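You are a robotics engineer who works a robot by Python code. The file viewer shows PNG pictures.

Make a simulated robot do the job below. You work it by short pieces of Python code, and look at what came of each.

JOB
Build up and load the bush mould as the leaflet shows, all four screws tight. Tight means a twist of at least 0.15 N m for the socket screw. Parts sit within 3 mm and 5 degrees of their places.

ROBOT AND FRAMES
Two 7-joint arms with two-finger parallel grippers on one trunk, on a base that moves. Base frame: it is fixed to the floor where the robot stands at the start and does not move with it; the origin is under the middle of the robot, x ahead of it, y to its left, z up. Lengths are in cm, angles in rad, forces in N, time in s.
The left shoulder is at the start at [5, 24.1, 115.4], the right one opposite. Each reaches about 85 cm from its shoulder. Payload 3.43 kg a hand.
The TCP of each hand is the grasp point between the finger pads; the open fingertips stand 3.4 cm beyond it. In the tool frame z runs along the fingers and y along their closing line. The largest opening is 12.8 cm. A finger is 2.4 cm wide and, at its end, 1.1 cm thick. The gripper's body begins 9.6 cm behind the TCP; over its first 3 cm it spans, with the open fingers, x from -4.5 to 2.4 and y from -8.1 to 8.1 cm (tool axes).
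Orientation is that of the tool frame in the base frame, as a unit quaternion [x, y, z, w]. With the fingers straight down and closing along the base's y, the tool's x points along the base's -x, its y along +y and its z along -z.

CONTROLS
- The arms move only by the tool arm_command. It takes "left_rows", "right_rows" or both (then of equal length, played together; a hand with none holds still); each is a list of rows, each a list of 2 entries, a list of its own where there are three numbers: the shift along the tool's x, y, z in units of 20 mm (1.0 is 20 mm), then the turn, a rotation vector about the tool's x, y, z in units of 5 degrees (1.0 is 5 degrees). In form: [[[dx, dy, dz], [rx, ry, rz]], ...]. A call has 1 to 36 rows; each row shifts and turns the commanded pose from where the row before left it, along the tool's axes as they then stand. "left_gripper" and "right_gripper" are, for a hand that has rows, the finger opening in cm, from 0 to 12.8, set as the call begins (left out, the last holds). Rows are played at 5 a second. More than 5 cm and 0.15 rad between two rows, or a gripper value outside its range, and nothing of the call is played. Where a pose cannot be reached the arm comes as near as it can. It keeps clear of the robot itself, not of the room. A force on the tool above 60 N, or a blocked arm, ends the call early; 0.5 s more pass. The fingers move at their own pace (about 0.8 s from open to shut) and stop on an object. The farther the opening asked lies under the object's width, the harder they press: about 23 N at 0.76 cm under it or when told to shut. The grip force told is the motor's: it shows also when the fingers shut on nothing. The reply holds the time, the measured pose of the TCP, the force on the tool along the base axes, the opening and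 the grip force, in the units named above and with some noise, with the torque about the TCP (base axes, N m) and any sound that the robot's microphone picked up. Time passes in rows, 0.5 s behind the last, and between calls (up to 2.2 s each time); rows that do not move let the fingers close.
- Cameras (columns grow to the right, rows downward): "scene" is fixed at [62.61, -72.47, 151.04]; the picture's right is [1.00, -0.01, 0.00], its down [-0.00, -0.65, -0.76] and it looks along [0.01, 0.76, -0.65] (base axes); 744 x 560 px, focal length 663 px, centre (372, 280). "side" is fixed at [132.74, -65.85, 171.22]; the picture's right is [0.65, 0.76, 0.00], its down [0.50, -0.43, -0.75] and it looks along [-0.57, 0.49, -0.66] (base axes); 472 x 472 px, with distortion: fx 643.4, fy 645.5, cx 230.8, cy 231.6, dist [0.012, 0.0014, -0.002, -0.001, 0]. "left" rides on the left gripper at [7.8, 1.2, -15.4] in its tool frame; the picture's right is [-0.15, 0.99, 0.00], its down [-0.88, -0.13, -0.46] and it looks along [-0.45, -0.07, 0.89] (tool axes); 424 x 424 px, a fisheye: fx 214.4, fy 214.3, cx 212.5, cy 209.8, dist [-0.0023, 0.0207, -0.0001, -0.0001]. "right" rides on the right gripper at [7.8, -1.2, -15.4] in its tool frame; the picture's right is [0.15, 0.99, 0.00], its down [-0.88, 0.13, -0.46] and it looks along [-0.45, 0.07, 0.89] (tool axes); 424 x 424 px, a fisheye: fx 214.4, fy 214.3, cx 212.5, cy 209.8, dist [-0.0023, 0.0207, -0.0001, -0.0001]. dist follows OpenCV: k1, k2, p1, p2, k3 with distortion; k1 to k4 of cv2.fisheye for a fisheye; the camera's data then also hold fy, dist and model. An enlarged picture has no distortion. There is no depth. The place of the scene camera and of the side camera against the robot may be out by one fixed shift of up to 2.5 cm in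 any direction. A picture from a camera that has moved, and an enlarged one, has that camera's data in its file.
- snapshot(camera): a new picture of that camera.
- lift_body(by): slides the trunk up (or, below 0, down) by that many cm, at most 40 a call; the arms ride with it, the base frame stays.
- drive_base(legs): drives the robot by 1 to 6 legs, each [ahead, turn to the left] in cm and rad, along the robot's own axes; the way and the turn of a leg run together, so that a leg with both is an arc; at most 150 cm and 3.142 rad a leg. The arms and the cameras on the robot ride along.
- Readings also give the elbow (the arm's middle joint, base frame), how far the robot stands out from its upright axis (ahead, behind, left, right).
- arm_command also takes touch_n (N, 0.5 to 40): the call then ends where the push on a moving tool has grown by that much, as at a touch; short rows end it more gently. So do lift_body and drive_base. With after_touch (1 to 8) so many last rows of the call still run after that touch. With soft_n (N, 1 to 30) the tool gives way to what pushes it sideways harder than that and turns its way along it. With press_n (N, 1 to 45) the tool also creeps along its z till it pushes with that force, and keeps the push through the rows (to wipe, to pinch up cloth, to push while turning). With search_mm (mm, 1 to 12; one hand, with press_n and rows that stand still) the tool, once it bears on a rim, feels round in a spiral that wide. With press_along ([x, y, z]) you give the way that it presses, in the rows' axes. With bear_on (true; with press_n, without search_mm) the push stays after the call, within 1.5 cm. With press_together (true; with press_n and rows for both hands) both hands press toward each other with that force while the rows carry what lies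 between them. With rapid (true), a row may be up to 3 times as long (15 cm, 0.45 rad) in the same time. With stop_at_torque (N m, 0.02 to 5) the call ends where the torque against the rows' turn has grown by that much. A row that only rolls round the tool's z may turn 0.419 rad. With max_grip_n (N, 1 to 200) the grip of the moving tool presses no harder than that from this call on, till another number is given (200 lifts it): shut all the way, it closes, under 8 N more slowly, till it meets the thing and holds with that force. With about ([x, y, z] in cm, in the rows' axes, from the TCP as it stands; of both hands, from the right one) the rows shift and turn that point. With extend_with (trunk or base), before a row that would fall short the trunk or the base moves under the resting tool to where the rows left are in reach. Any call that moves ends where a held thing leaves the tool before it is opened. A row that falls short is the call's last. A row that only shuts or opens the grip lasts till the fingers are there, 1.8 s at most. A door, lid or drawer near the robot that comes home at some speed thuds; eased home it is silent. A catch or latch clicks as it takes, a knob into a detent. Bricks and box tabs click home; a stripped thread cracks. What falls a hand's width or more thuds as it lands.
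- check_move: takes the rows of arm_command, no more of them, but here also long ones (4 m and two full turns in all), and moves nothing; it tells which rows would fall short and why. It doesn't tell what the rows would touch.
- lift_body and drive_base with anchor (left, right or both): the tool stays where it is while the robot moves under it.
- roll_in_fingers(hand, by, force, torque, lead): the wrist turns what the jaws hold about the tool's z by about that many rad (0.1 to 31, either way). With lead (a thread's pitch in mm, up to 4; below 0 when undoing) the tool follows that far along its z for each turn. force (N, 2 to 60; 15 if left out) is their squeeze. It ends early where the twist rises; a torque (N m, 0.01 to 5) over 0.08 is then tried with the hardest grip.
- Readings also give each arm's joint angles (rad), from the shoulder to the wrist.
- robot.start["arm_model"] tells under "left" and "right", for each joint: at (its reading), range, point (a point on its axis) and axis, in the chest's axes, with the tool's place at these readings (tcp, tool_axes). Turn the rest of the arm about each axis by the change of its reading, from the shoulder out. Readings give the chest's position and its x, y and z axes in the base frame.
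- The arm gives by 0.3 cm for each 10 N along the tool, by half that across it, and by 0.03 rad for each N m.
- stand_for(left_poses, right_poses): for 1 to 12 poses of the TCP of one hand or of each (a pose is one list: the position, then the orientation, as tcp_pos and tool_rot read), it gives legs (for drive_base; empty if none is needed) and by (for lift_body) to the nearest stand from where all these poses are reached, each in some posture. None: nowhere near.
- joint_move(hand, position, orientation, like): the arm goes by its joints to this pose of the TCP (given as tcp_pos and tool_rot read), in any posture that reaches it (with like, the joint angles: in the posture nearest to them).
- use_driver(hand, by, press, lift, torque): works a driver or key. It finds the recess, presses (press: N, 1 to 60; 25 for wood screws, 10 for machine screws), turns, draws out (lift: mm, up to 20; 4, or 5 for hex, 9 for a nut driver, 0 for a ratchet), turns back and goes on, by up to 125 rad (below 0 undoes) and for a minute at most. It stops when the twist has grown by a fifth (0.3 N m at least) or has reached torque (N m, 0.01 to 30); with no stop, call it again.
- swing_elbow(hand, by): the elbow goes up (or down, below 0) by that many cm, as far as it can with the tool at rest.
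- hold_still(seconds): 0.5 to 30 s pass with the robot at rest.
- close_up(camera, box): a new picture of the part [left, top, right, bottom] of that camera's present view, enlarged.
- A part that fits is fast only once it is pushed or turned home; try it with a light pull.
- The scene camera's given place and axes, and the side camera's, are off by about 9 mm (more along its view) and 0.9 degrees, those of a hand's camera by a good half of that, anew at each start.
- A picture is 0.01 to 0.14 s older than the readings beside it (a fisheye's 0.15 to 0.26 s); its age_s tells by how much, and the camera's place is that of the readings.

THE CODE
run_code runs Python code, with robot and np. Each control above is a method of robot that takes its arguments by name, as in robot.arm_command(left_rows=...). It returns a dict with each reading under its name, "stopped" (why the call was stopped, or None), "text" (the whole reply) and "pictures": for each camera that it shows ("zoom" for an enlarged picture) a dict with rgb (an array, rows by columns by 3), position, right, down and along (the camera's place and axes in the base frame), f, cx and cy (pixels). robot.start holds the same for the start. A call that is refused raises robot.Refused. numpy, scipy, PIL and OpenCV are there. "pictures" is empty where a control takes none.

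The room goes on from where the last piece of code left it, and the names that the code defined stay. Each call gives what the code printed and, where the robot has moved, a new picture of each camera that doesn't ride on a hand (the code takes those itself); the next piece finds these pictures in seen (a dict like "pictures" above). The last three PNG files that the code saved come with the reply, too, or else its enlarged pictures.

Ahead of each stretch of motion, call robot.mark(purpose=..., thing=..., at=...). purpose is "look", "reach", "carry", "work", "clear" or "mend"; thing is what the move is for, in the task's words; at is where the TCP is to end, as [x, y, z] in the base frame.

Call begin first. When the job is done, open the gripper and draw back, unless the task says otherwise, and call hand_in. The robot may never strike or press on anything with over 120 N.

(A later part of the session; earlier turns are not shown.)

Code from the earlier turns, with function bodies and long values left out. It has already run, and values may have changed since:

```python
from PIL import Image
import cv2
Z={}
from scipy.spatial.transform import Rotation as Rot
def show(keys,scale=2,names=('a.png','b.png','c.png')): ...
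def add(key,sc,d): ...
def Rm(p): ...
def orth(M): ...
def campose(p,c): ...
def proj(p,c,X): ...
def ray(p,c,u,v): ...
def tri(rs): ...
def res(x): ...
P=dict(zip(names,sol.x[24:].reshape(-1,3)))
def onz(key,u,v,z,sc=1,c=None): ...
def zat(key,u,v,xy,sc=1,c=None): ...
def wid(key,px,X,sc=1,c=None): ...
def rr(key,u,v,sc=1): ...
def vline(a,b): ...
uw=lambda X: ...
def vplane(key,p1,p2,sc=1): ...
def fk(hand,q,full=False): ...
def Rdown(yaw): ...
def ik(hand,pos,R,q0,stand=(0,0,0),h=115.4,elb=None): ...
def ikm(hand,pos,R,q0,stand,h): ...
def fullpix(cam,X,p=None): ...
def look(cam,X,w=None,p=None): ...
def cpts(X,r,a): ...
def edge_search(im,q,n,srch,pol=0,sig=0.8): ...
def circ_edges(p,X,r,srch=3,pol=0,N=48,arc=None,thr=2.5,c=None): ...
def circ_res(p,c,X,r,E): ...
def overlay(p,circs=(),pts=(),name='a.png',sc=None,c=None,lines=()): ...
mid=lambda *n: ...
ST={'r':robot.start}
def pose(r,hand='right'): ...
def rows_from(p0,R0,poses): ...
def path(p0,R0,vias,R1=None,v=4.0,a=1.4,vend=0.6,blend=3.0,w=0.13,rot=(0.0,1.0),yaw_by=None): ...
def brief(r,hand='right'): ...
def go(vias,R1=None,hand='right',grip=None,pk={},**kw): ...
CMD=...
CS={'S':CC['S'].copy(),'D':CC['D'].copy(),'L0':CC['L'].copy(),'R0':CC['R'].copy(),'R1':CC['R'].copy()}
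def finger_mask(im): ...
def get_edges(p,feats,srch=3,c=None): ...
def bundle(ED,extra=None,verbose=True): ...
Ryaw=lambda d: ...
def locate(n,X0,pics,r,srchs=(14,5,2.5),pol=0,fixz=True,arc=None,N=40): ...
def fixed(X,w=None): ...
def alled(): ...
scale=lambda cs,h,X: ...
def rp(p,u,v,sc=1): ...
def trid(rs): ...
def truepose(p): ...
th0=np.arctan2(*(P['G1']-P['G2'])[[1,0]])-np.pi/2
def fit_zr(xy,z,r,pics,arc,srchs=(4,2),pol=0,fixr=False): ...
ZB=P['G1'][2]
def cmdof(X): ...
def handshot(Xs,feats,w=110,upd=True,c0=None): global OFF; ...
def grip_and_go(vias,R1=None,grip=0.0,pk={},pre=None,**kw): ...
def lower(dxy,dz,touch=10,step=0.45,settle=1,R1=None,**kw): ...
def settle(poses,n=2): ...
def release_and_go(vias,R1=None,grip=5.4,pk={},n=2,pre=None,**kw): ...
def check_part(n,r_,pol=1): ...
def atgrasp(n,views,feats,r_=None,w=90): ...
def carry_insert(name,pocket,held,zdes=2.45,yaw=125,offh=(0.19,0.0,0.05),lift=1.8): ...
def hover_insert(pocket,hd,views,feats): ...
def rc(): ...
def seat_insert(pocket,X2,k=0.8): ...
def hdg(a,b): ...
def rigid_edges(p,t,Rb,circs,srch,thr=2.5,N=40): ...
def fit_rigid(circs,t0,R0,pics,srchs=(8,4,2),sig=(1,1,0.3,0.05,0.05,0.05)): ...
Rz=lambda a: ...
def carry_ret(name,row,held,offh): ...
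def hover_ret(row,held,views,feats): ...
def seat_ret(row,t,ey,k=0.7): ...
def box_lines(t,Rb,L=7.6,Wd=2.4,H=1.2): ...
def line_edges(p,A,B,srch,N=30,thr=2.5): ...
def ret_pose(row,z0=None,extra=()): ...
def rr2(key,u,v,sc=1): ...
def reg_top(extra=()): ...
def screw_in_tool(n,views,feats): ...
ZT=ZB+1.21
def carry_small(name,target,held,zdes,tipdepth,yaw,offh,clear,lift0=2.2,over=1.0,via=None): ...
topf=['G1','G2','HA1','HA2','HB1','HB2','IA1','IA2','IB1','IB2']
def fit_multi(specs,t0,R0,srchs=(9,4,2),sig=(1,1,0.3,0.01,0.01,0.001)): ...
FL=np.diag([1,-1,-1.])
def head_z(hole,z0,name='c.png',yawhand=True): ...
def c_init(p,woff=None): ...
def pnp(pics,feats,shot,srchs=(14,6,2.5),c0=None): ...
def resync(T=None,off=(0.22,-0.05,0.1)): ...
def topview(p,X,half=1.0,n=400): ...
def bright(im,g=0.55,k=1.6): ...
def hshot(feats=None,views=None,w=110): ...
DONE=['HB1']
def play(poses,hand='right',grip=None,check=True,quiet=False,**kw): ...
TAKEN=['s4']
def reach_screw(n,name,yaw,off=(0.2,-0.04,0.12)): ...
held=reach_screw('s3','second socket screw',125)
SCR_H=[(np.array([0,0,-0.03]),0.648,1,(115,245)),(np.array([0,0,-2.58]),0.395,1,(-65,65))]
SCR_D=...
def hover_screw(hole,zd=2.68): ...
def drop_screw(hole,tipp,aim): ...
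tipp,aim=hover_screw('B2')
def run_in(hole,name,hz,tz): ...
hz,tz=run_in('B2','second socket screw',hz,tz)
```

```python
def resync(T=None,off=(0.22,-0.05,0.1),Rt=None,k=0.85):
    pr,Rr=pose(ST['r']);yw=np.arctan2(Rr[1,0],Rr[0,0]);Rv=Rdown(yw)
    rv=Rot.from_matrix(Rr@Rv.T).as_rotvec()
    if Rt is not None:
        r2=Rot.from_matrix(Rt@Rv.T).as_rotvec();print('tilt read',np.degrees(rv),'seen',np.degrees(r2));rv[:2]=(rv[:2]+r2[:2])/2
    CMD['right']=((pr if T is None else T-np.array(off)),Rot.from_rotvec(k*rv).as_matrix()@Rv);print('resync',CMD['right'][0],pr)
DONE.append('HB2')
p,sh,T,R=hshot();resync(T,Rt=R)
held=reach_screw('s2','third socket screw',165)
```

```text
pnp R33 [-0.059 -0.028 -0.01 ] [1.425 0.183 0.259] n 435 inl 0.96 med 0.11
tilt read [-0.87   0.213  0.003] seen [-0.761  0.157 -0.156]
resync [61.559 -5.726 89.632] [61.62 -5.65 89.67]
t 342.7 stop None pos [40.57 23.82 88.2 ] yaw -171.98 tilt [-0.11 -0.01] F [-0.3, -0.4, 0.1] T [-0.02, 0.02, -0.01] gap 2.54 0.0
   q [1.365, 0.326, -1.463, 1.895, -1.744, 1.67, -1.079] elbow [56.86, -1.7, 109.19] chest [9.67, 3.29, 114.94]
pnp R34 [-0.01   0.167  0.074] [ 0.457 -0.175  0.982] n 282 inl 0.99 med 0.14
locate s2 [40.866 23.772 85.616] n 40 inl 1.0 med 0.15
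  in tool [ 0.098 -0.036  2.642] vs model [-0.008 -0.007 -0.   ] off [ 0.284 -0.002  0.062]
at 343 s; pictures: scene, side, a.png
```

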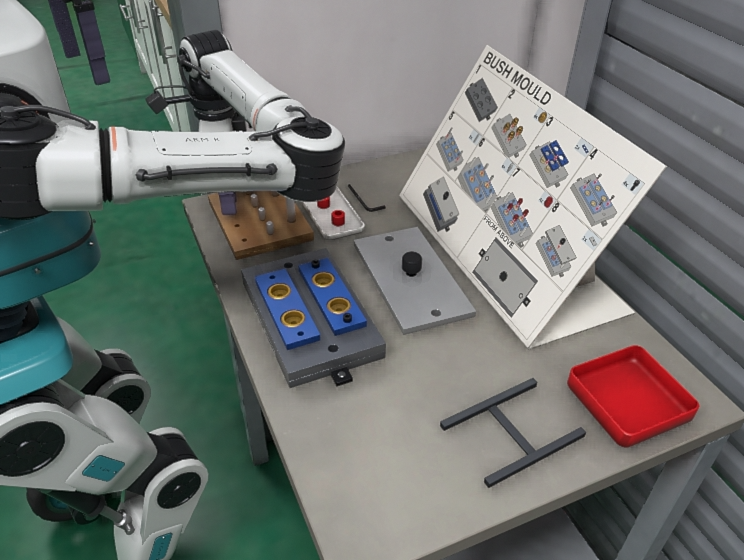

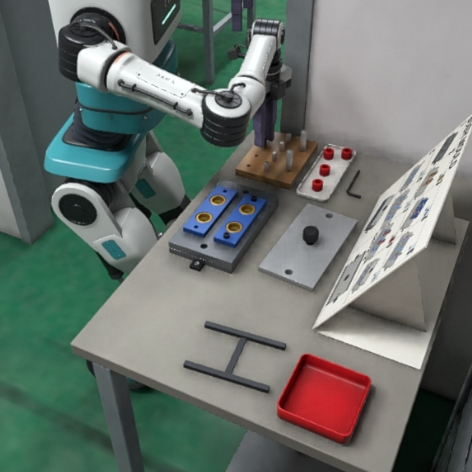

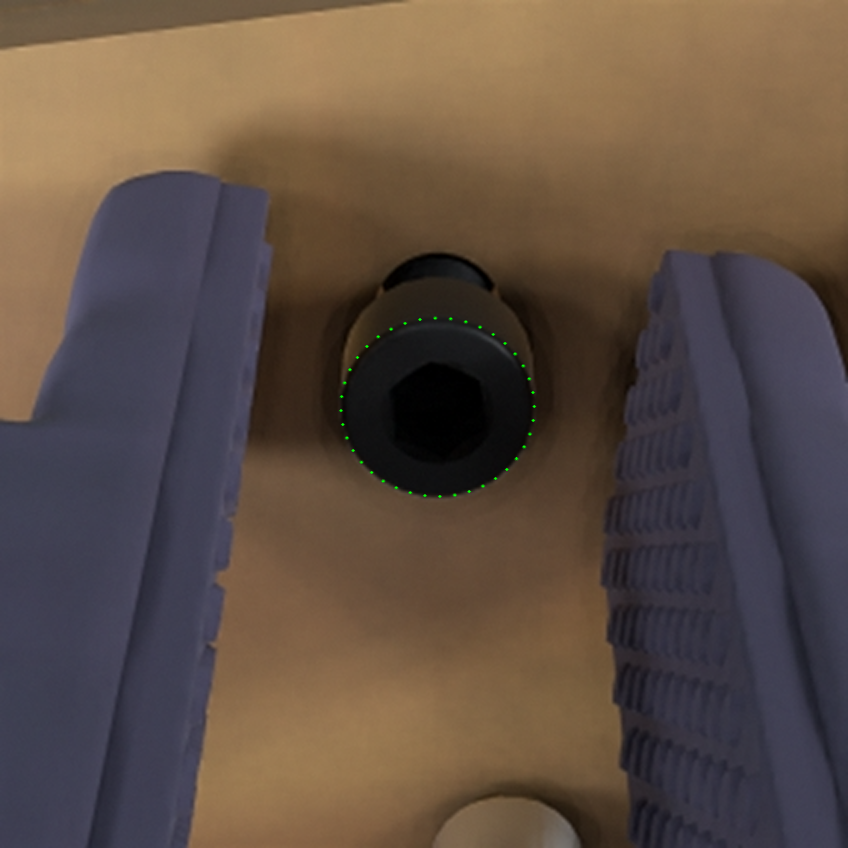

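```python
r=carry_small('third socket screw into the retainer hole',P['HA2'],held,2.76,2.7,135,np.array([0.27,-0.06,0.15]),0.45,over=1.5);TAKEN.append('s2')
tipp,aim=hover_screw('A2',2.72)
if np.linalg.norm((tipp-aim)[:2])<0.3: hz,tz=drop_screw('A2',tipp,aim)
```

```text
t 346.4 stop None pos [55.1  -8.26 91.92] yaw 158.21 tilt [ 0.18 -0.27] F [0.4, -0.2, 0.8] T [0.02, 0.03, 0.03] gap 1.17 23.4
   q [1.328, 1.625, -1.323, 2.356, -1.562, 1.567, -1.375] elbow [47.45, -37.41, 115.64] chest [9.69, 3.27, 115.24]
pnp R35 [-0.023  0.182  0.049] [4.7   1.853 1.191] n 450 inl 1.0 med 0.13
locate head [55.477 -8.446 89.228] n 24 inl 1.0 med 0.09
multi n 97 inl 0.93 med 0.25 dx [-0.032 -0.003  0.091] drot [ 0.164 -0.141 -0.   ]
head in tool [-0.097 -0.012  2.629] tip err [ 0.034 -0.03   0.863] tip z 86.61969146018022 off [ 0.226 -0.048 -0.051]
t 348.4 stop stopped in row 7 (right hand): the force on the tool changed by as much as was asked; the commanded pose now lies on the row's line, as far along as the tool got pos [55.15 -8.2  90.34] yaw 158.21 tilt [ 0.18 -0.27] F [0.6, -0.4, 0.6] T [0.02, -0.01, 0.01] gap 1.17 23.3
   q [1.29, 1.621, -1.351, 2.354, -1.609, 1.52, -1.374] elbow [47.69, -37.17, 115.56] chest [9.69, 3.28, 115.24]
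pnp R36 [-0.053  0.057  0.047] [ 4.174  3.549 -0.042] n 418 inl 1.0 med 0.13
head top over retainer 1.385 res 0.26 tips over retainer 0.654 screw in tool [-0.127 -0.008  2.669]
at 348 s; pictures: scene, side, b.png, a.png, c.png
```

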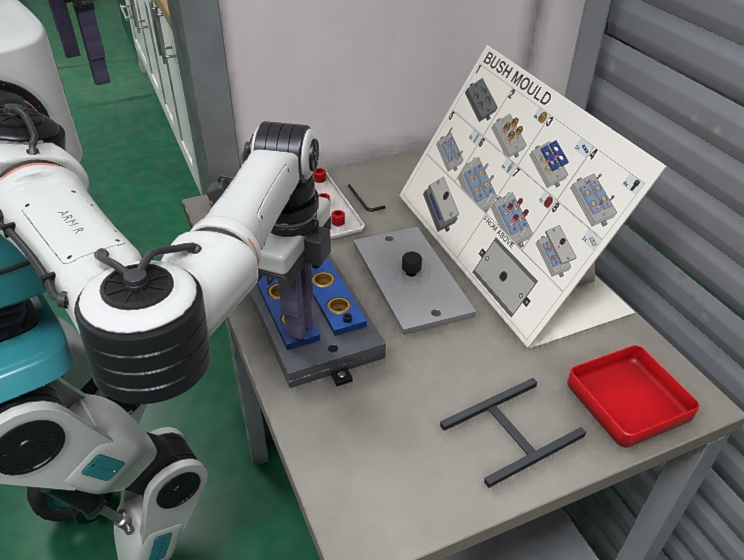

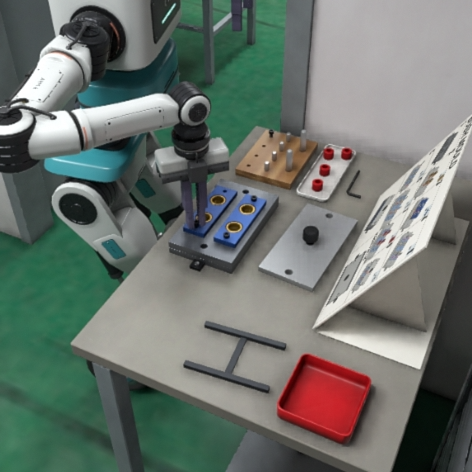

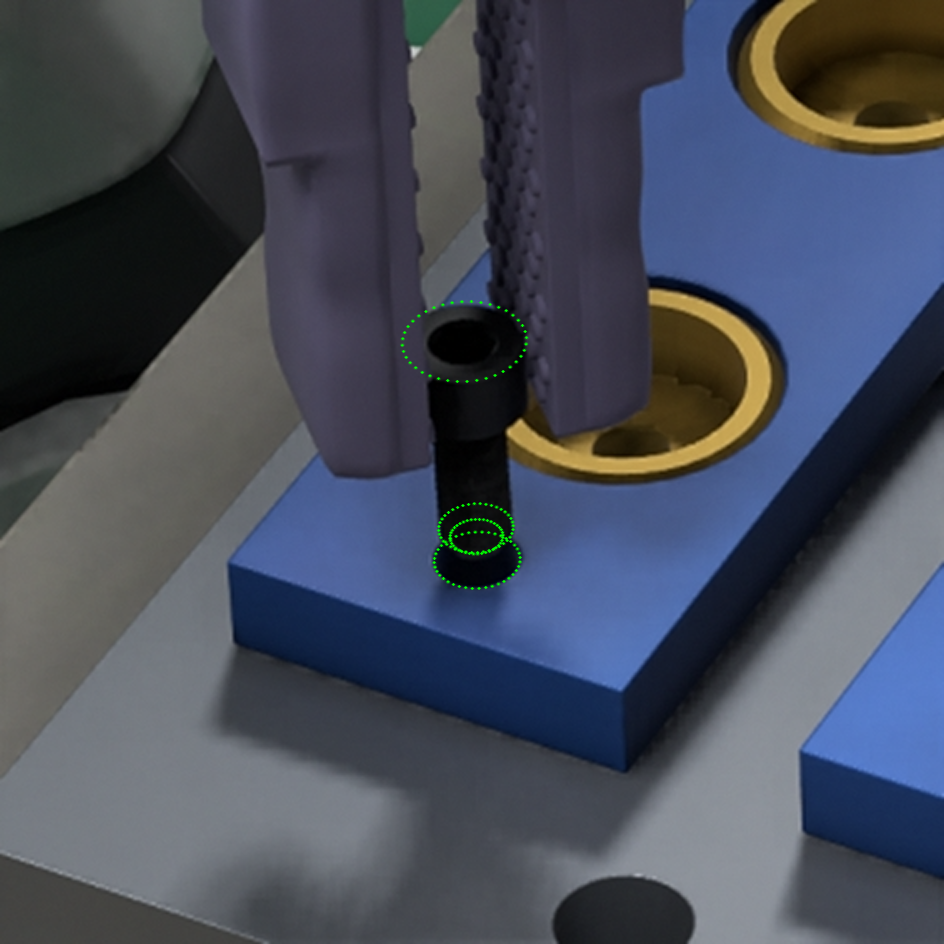

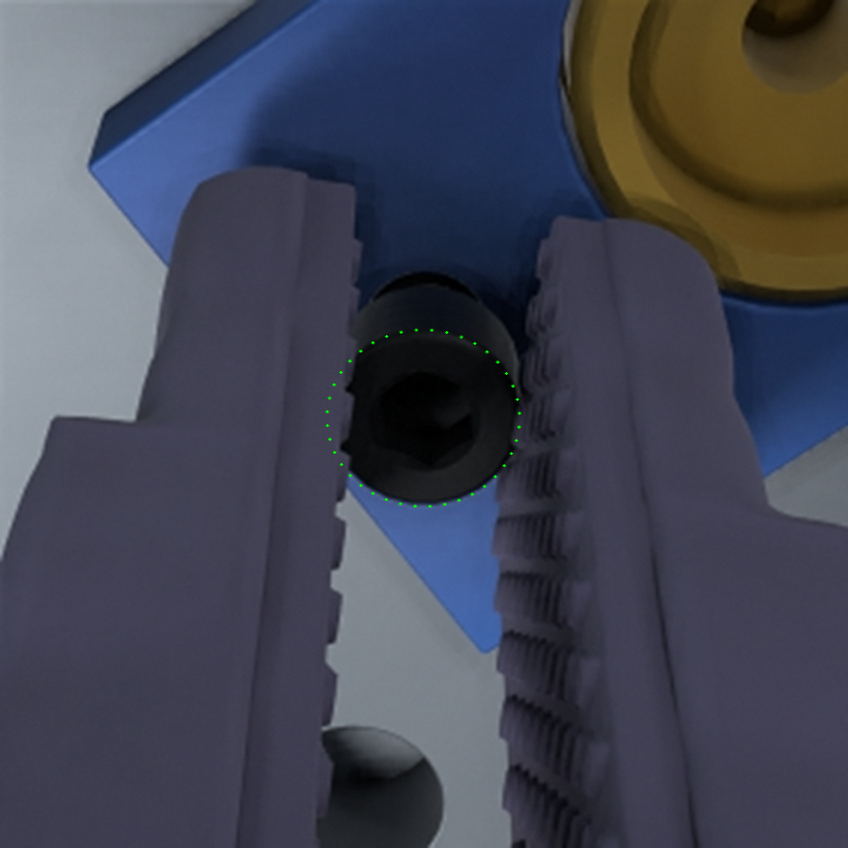

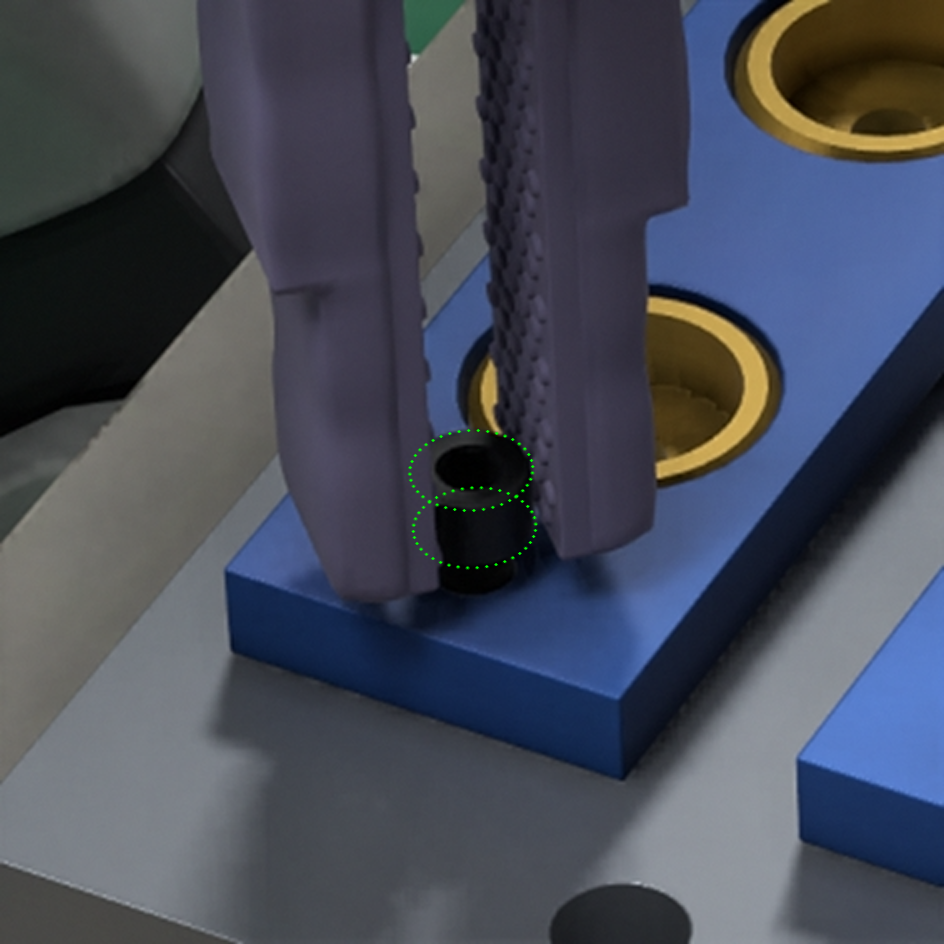

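```python
def run_in(hole,name,hz,tz):
    robot.mark(purpose='work',thing='turn the '+name+' in',at=list(map(float,CMD['right'][0]-[0,0,0.45])))
    for k in range(2):
        turns=max((hz-0.795)/0.125,0.1);lead=float(np.clip((tz-0.2)/turns*10+(0.05 if turns>3.5 else 0),0.1,1.25))
        r=robot.roll_in_fingers(hand='right',by=float(min(31,turns*6.283+0.5)),force=15,lead=lead);ST['r']=r;brief(r);print('lead',lead,r['text'].split('chest axes')[1].split('\n')[1:])
        z0=ZT+max(0.797,hz-r['fingers rolled']/6.283*0.125)
        X,T,R=head_z('s'+hole,z0);hz,tz=X[2]-ZT,T[2]-3.4-ZT
        if r['stopped'] or hz<0.81 or abs(X[2]-z0)>0.08: break
    resync(T,Rt=R);return hz,tz
hz,tz=run_in('A2','third socket screw',1.41,tz)
```

```text
t 414.6 stop None pos [55.22 -8.28 89.83] yaw -72.59 tilt [-0.15 -0.6 ] F [0.3, 0.2, 0.5] T [-0.02, 0.0, -0.01] gap 2.14 0.0
   q [0.429, 1.655, -0.539, 2.342, -1.592, 1.45, 2.655] elbow [47.73, -36.91, 117.42] chest [9.69, 3.28, 115.24]
lead 0.9729900649323557 ['fingers rolled: 22.864', 'strokes: 8']
pnp R37 [ 0.053 -0.051  0.031] [-0.204 -0.219 -1.143] n 298 inl 0.95 med 0.21
head top over retainer 0.973 res 0.3 tips over retainer 0.183 screw in tool [ 0.03  -0.003  2.611]
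t 448.8 stop None pos [55.19 -8.21 89.64] yaw -72.91 tilt [-0.62 -0.26] F [-0.4, -0.2, 0.1] T [-0.01, 0.02, -0.01] gap 2.08 0.0
   q [0.34, 1.672, -0.466, 2.335, -1.578, 1.421, 2.649] elbow [48.07, -36.54, 117.96] chest [9.69, 3.28, 115.24]
lead 0.1 ['fingers rolled: 9.425', 'strokes: 4']
pnp R38 [0.097 0.047 0.017] [-0.109 -2.288 -1.291] n 292 inl 0.95 med 0.19
head top over retainer 0.79 res 0.19 tips over retainer 0.034 screw in tool [ 0.08  -0.006  2.644]
tilt read [-0.257  0.617 -0.   ] seen [-0.191  0.507 -0.088]
resync [55.22  -8.278 89.578] [55.19 -8.21 89.64]
at 449 s; pictures: scene, side, a.png, c.png
```

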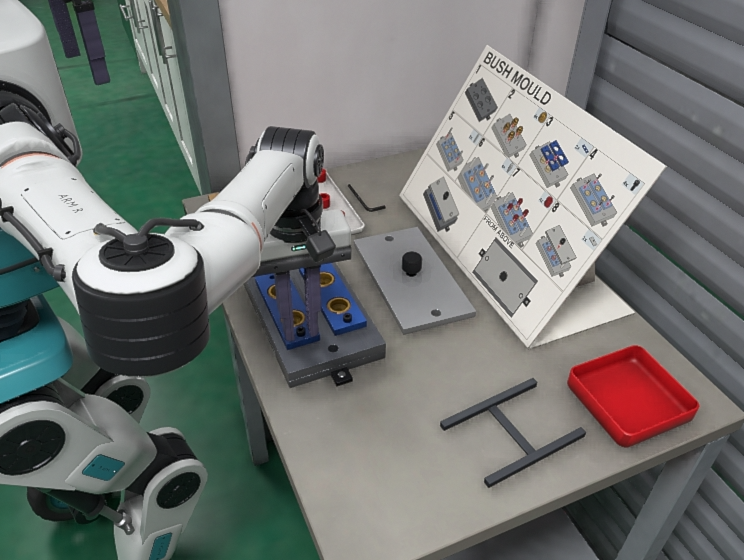

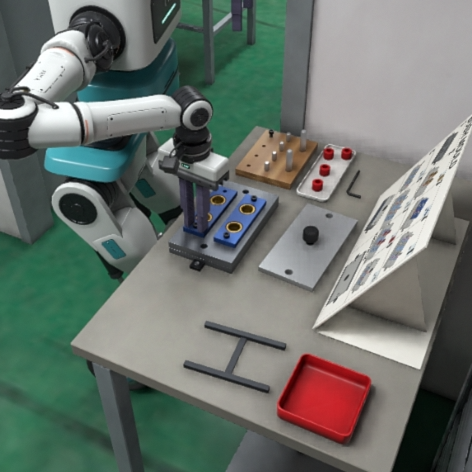

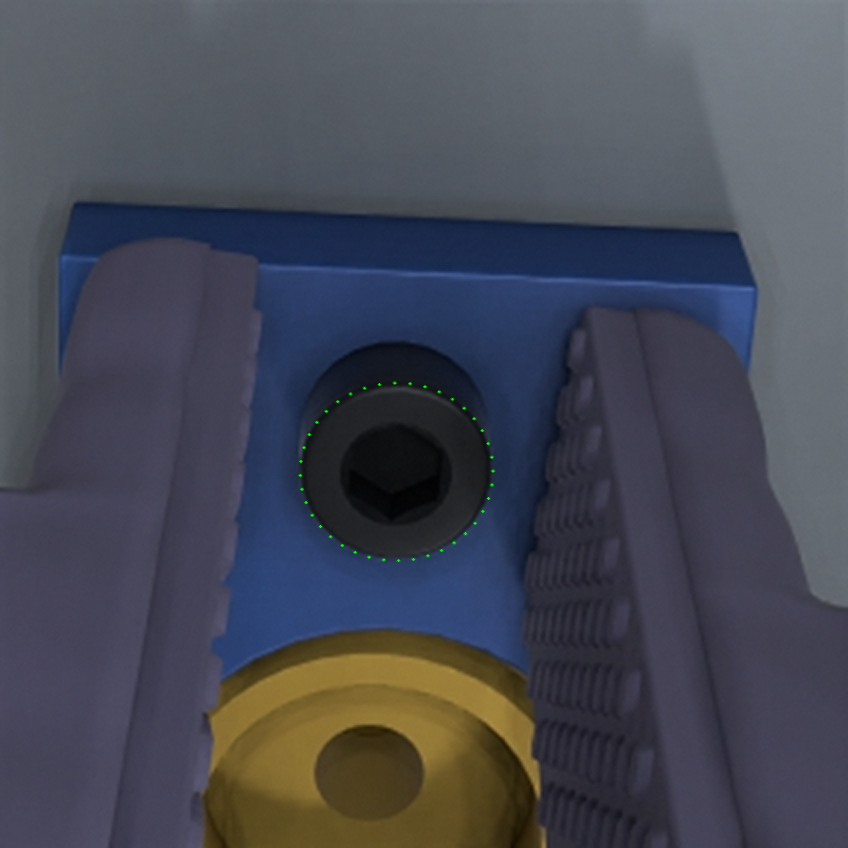

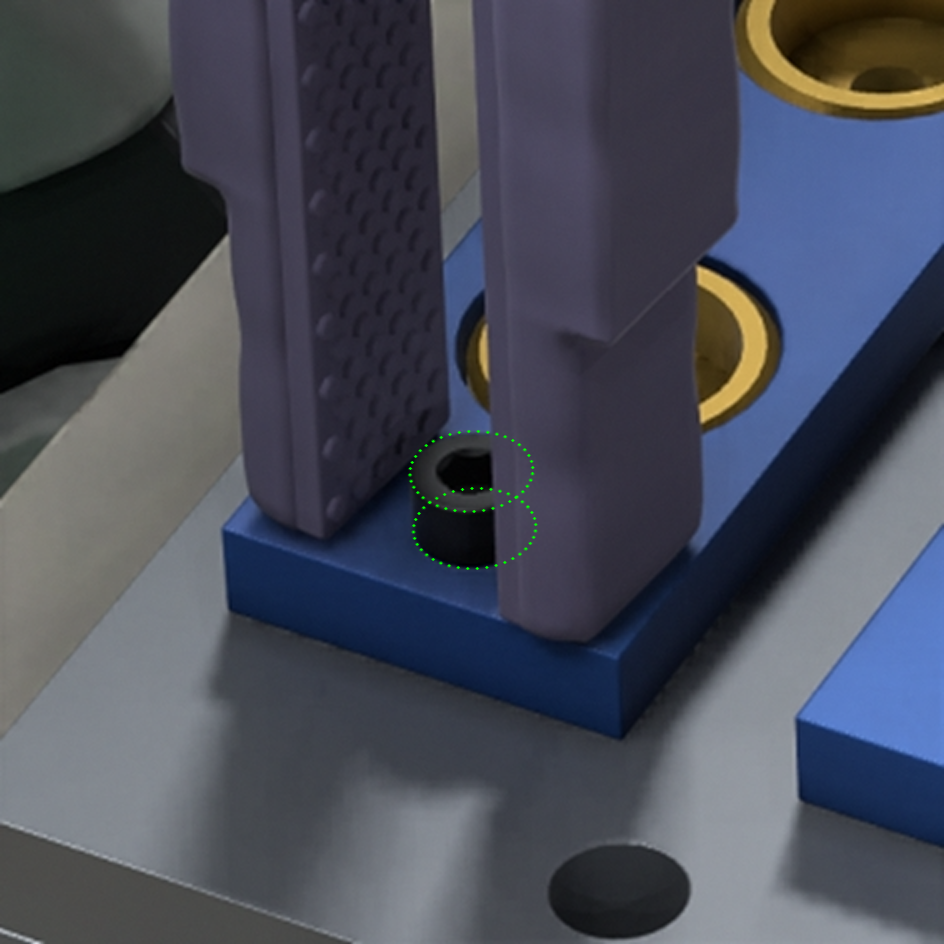

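```python
DONE.append('HA2')
held=reach_screw('s1','fourth socket screw',-52,off=(0.27,-0.01,0.06))
```

```text
t 452.7 stop None pos [38.84 27.87 88.37] yaw -29.07 tilt [0.25 0.05] F [0.1, 0.3, 0.6] T [0.0, 0.0, 0.03] gap 2.57 0.1
   q [1.375, 0.188, -1.475, 1.752, -1.752, 1.665, 2.705] elbow [54.8, 2.59, 109.49] chest [9.69, 3.27, 115.28]
pnp R39 [-0.148 -0.085 -0.022] [ 0.057  1.402 -0.012] n 144 inl 1.0 med 0.06
locate s1 [39.138 27.817 85.616] n 40 inl 1.0 med 0.09
  in tool [-0.059  0.     2.702] vs model [ 0.021 -0.004 -0.   ] off [ 0.334 -0.04   0.062]
at 453 s; pictures: scene, side, a.png
```

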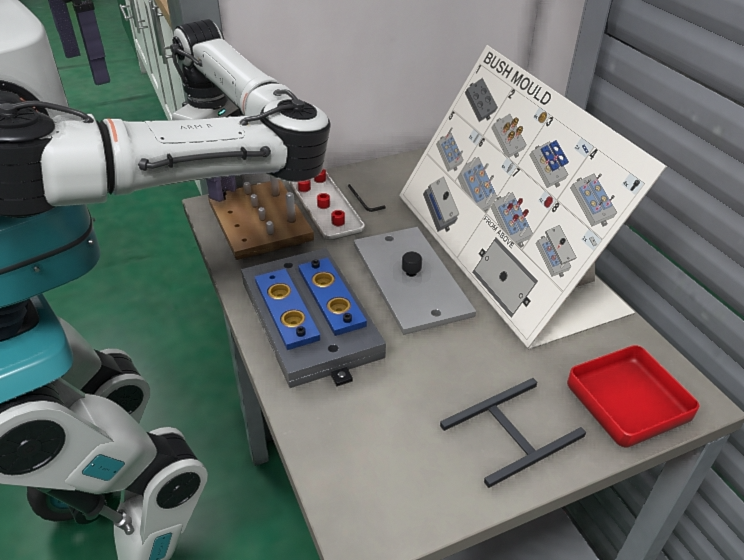

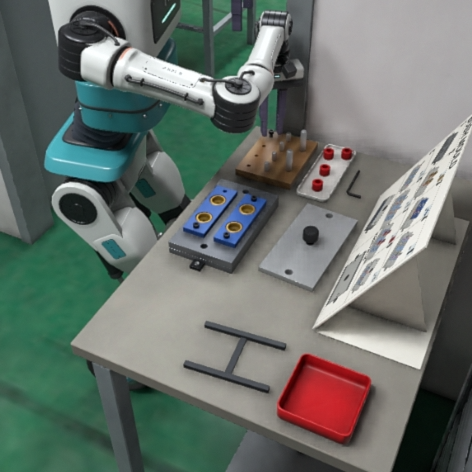

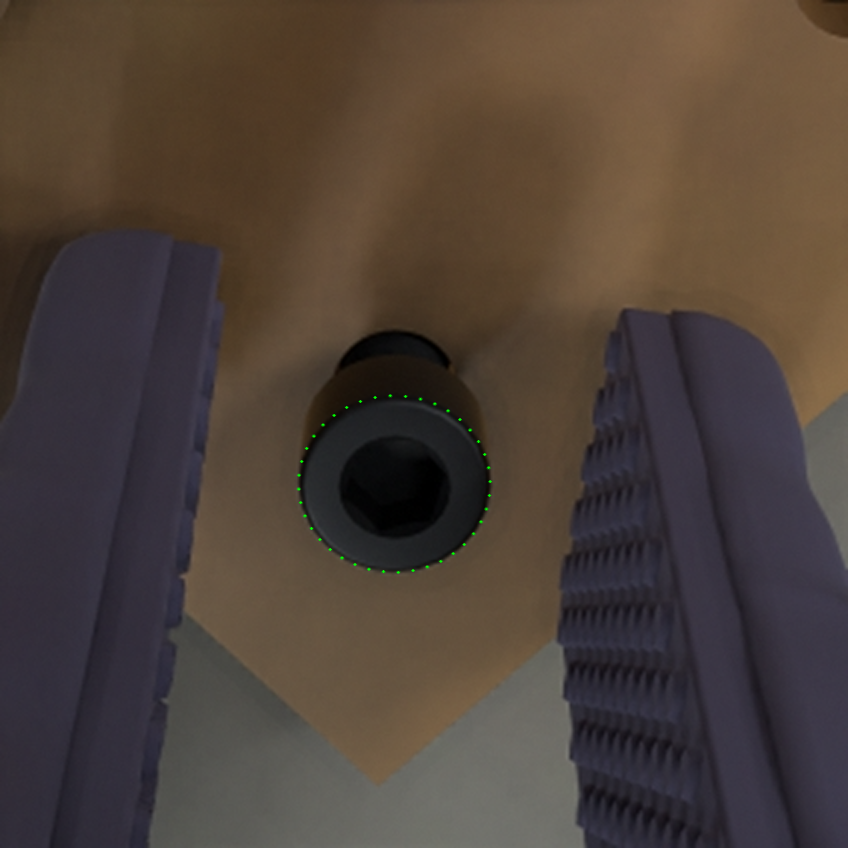

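```python
def carry_small(name,target,held,zdes,tipdepth,yaw,offh,clear,lift0=2.2,over=1.0,via=None,rot=(0.2,0.9),w=0.14):
    p0,R0=CMD['right'];d=R0@np.array([held[0],held[1],held[2]-zdes]);pre=[(p0+d,R0)]*2
    h=np.r_[target[:2],target[2]+clear+tipdepth+zdes]-offh
    robot.mark(purpose='carry',thing=name,at=list(map(float,h-[0,0,clear+1.0])))
    zt=max(h[2]+over,p0[2]+lift0+2.0);a=pre[-1][0]
    pts=[np.r_[a[:2],zt]]+(via or [])+[np.r_[h[:2],zt],h]
    poses=pre+path(a,R0,pts,Ryaw(yaw),blend=[min(2.0,zt-a[2]-lift0)]+[6]*len(via or [])+[max(0.8,zt-h[2])],vend=0.4,rot=rot,w=w)
    print('rows',len(poses)+2)
    return play(settle(poses),grip=0.0)
r=carry_small('fourth socket screw into the retainer hole',P['HA1'],held,2.76,2.7,120,np.array([0.25,-0.05,0.05]),0.45,over=1.5,rot=(0.14,0.98),w=0.145);TAKEN.append('s1')
tipp,aim=hover_screw('A1',2.72)
if np.linalg.norm((tipp-aim)[:2])<0.3: hz,tz=drop_screw('A1',tipp,aim)
```

```text
rows 32
t 459.7 stop None pos [50.27  3.48 92.14] yaw 142.91 tilt [-0.18 -0.18] F [-0.6, -0.2, -0.4] T [0.03, 0.02, 0.04] gap 1.17 22.6
   q [1.354, 1.136, -1.316, 2.347, -1.593, 1.677, -0.644] elbow [56.56, -25.79, 112.68] chest [9.67, 3.27, 115.58]
pnp R40 [ 0.154  0.018 -0.009] [ 0.195 -0.304 -1.404] n 129 inl 0.95 med 0.16
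locate head [50.319  3.413 89.555] n 12 inl 0.83 med 0.13
multi n 103 inl 0.96 med 0.21 dx [ 0.043 -0.011 -0.06 ] drot [ 0.347 -0.329 -0.   ]
head in tool [0.085 0.006 2.78 ] tip err [-0.071  0.032  1.038] tip z 86.79479500466155 off [ 0.253 -0.08   0.176]
t 461.8 stop stopped in row 8 (right hand): the force on the tool changed by as much as was asked; the commanded pose now lies on the row's line, as far along as the tool got pos [50.35  3.4  90.41] yaw 142.91 tilt [-0.18 -0.18] F [0.4, 0.1, 0.5] T [0.02, 0.03, -0.03] gap 1.17 23.2
   q [1.311, 1.14, -1.34, 2.344, -1.653, 1.642, -0.653] elbow [56.12, -25.65, 112.1] chest [9.67, 3.27, 115.57]
pnp R41 [ 0.183 -0.013 -0.021] [-0.03  -0.    -0.175] n 95 inl 0.96 med 0.09
head top over retainer 1.394 res 0.13 tips over retainer 0.806 screw in tool [0.079 0.005 2.811]
at 462 s; pictures: scene, side, b.png, a.png, c.png
```

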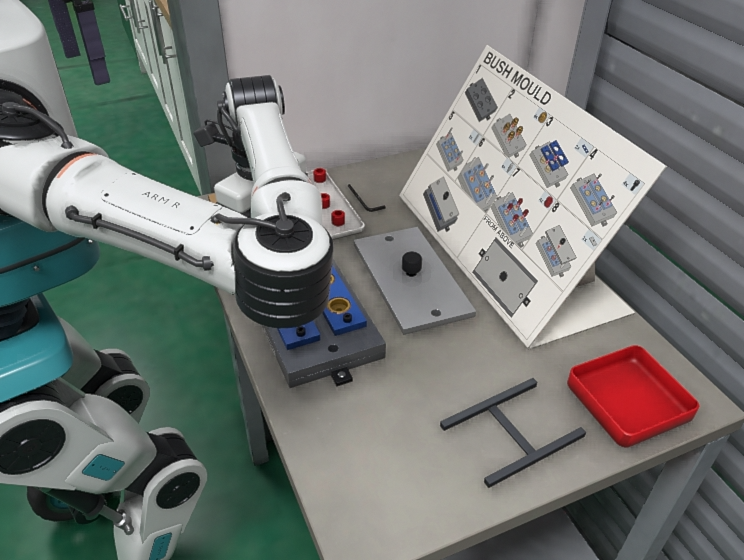

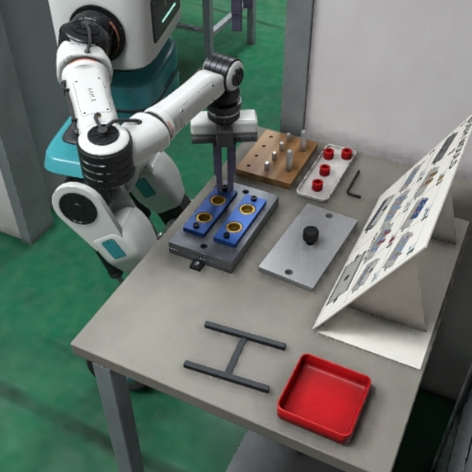

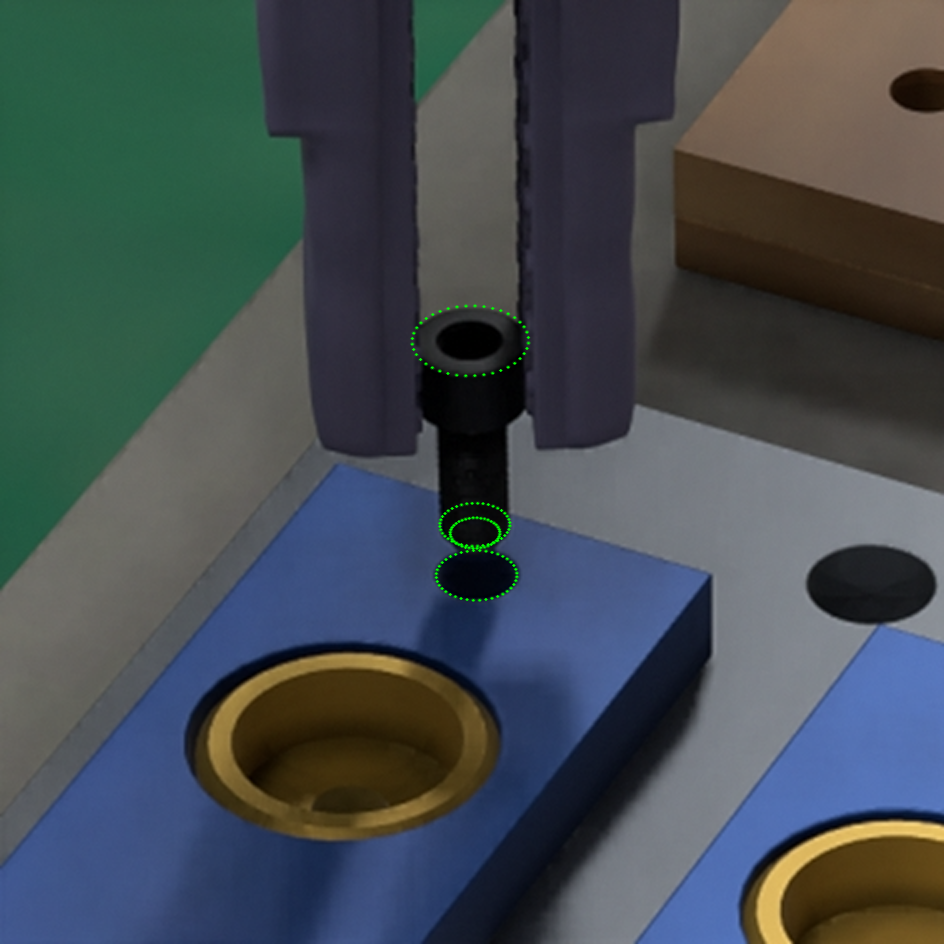

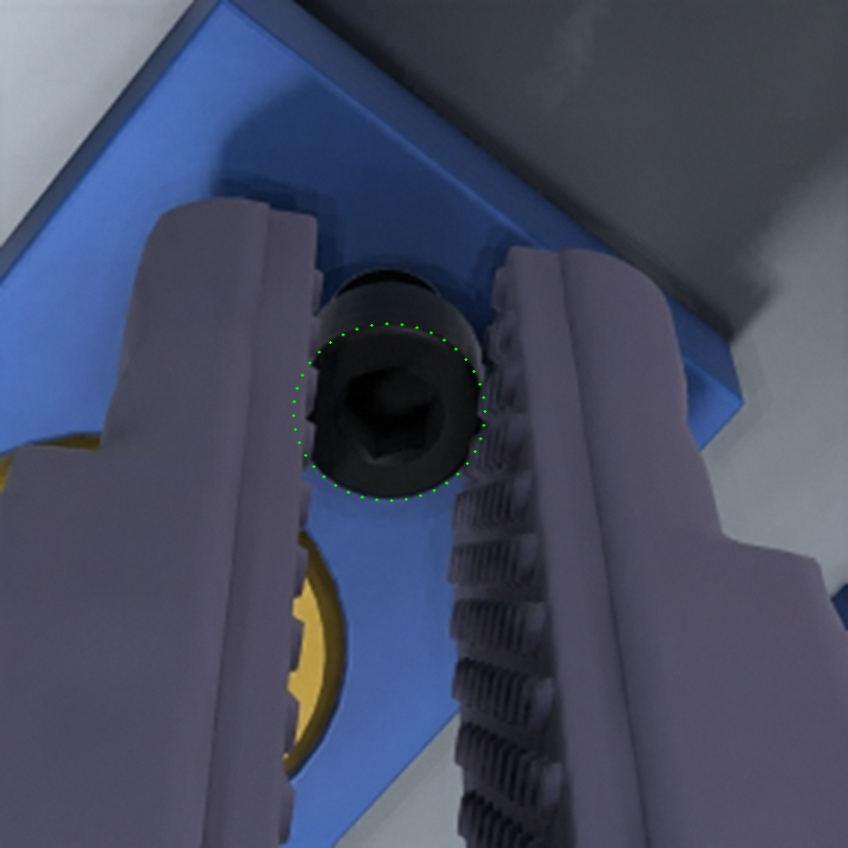

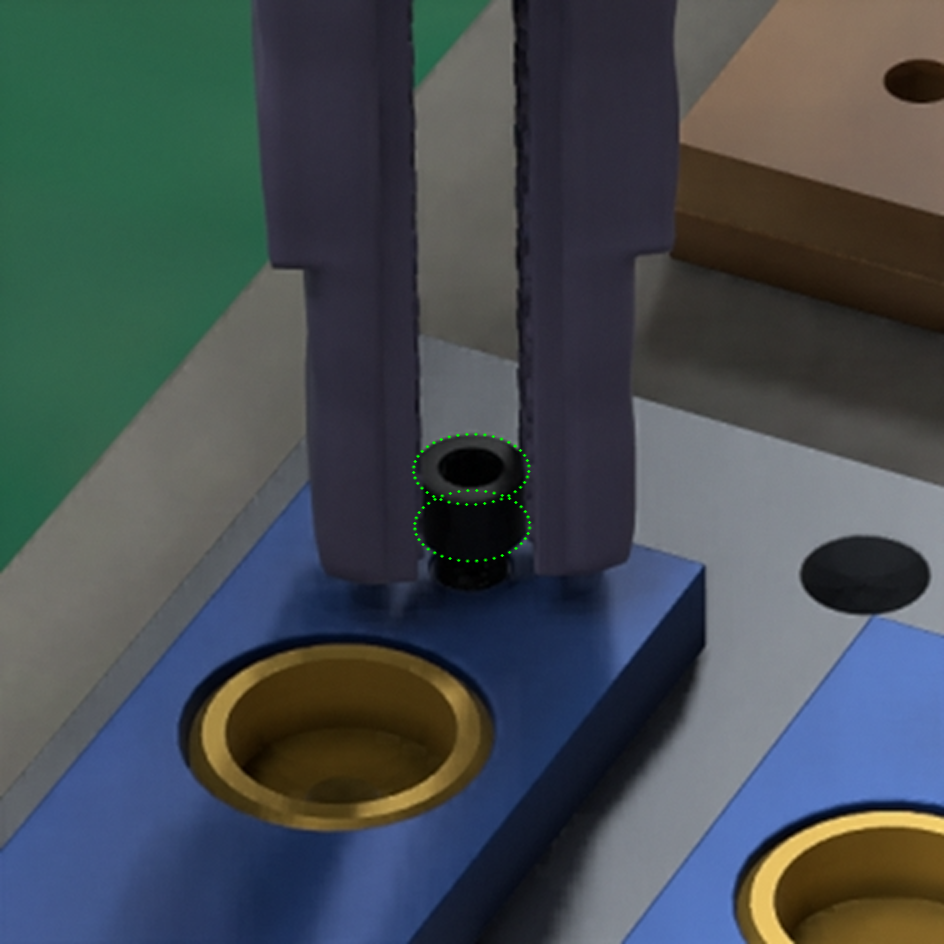

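```python
hz,tz=run_in('A1','fourth socket screw',1.41,tz-0.08)
```

```text
t 526.5 stop None pos [50.34  3.49 89.87] yaw -47.03 tilt [0.12 0.57] F [0.1, 0.4, -0.7] T [0.03, 0.01, 0.02] gap 2.01 0.0
   q [0.778, 1.005, -0.757, 2.351, -1.792, 1.908, 2.613] elbow [54.39, -25.0, 103.72] chest [9.67, 3.27, 115.58]
lead 1.1189450410398945 ['fingers rolled: 22.166', 'strokes: 8']
pnp R42 [-0.001 -0.155  0.032] [-0.341 -0.081  0.721] n 362 inl 0.96 med 0.2
head top over retainer 0.959 res 0.31 tips over retainer 0.288 screw in tool [0.024 0.007 2.729]
t 560.6 stop None pos [50.24  3.37 89.7 ] yaw -8.02 tilt [-0.19  0.59] F [0.3, 0.1, 0.9] T [0.0, -0.02, -0.01] gap 2.01 0.0
   q [0.771, 1.009, -0.757, 2.347, -1.794, 1.901, 1.925] elbow [54.37, -25.02, 103.68] chest [9.67, 3.27, 115.58]
lead 0.671416617442354 ['fingers rolled: 8.744', 'strokes: 4']
pnp R43 [ 0.053 -0.09   0.043] [-0.045  0.847 -0.987] n 351 inl 0.96 med 0.2
head top over retainer 0.78 res 0.2 tips over retainer 0.092 screw in tool [ 0.012 -0.006  2.713]
tilt read [ 0.587  0.188 -0.001] seen [ 0.55   0.163 -0.096]
resync [50.245  3.401 89.636] [50.24  3.37 89.7 ]
at 561 s; pictures: scene, side, a.png, c.png
```

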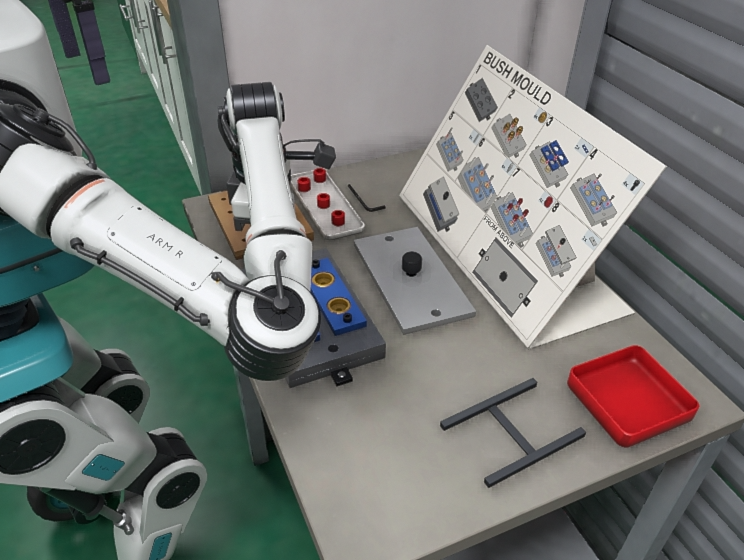

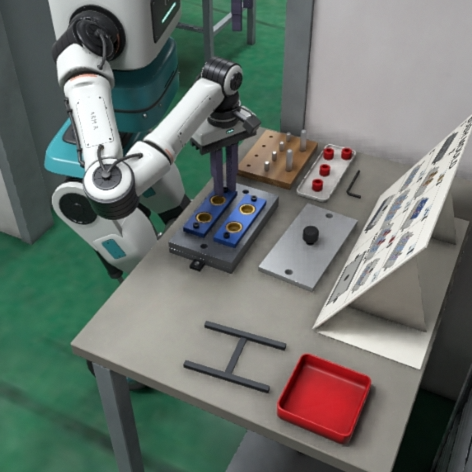

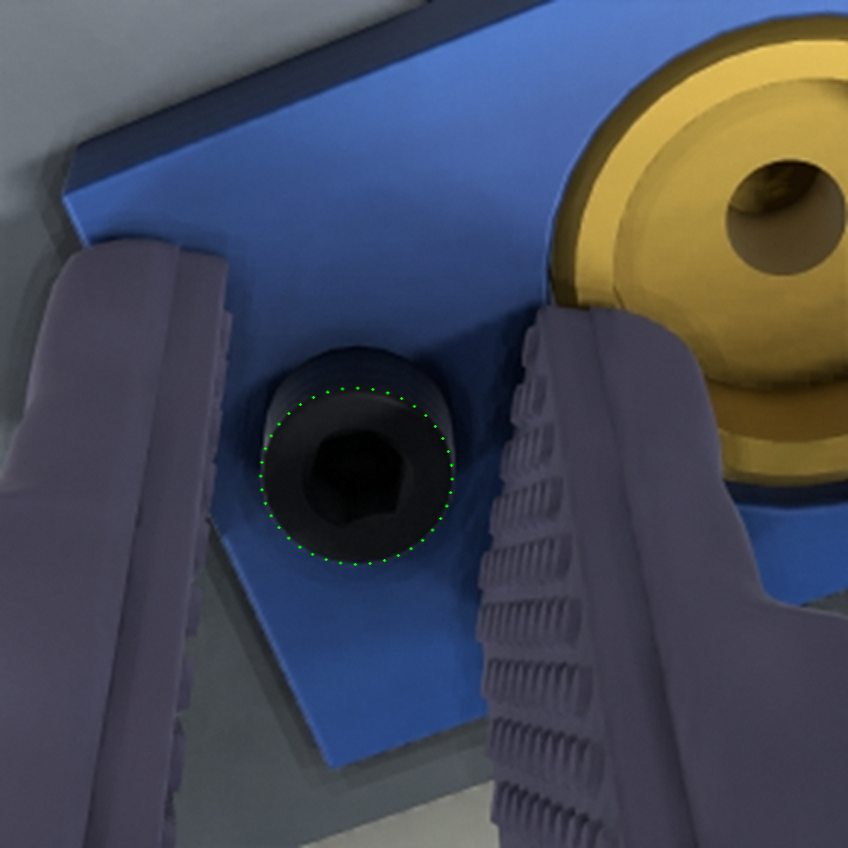

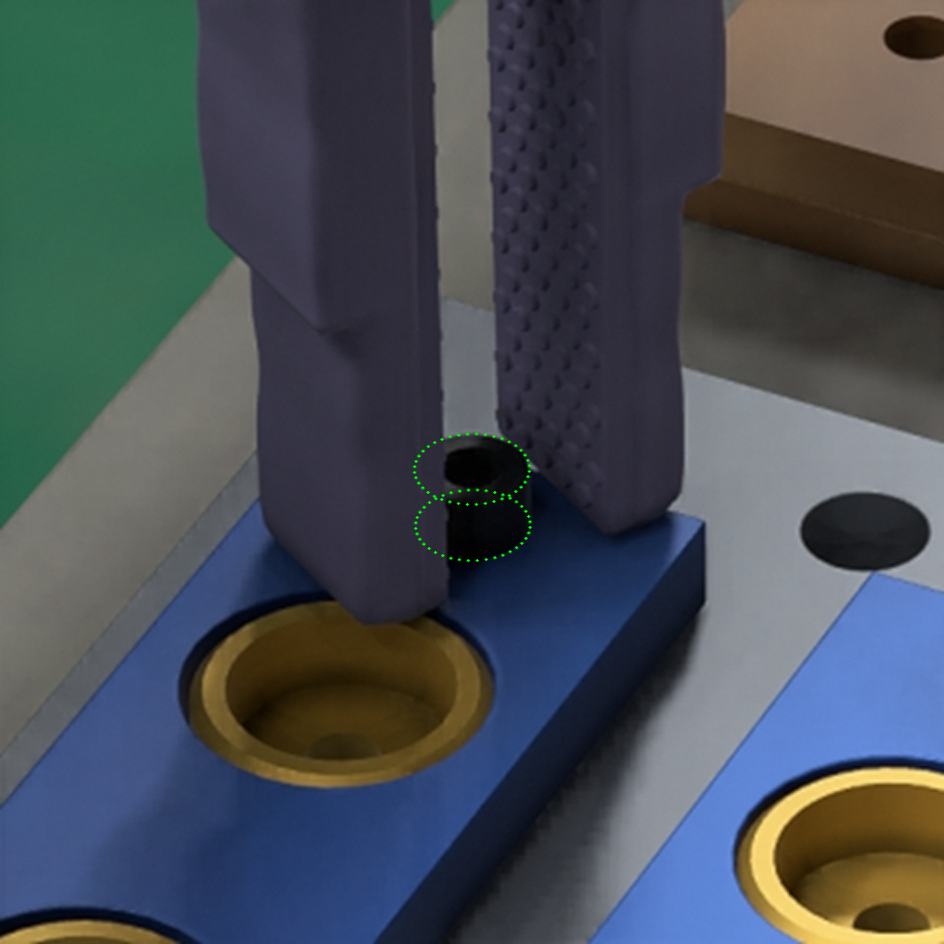

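```python
DONE.append('HA1')
Xk=np.array([63.3,28.3,82.37]);kS,kD=fixed(Xk)
Z['L_r6']['shot']='L0';Z['L_rack']['shot']='L0'
def tv(p,X,half,n=900,ang=0.0):
    g_=np.linspace(-half,half,n);aa,bb=np.meshgrid(g_,-g_);c_,s_=np.cos(ang),np.sin(ang)
    q=proj(p,CS[p['shot']],np.c_[X[0]+(c_*aa-s_*bb).ravel(),X[1]+(s_*aa+c_*bb).ravel(),np.full(aa.size,X[2])])-0.5
    im=cv2.remap(p['rgb'],q[:,0].reshape(n,n).astype(np.float32),q[:,1].reshape(n,n).astype(np.float32),cv2.INTER_CUBIC)
    return im
for p_,nm in zip((kS,kD,Z['L_r6']),'abc'):
    im=bright(tv(p_,Xk,6,960,th0),0.7,1.3)
    for i in range(13):
        cv2.line(im,(i*80,0),(i*80,8),(255,255,0));cv2.line(im,(0,i*80),(8,i*80),(255,255,0))
    Image.fromarray(im).save(nm+'.png')
print(uw(Xk))
```

```text
[69.323  1.465]
at 561 s; pictures: a.png, b.png, c.png
```

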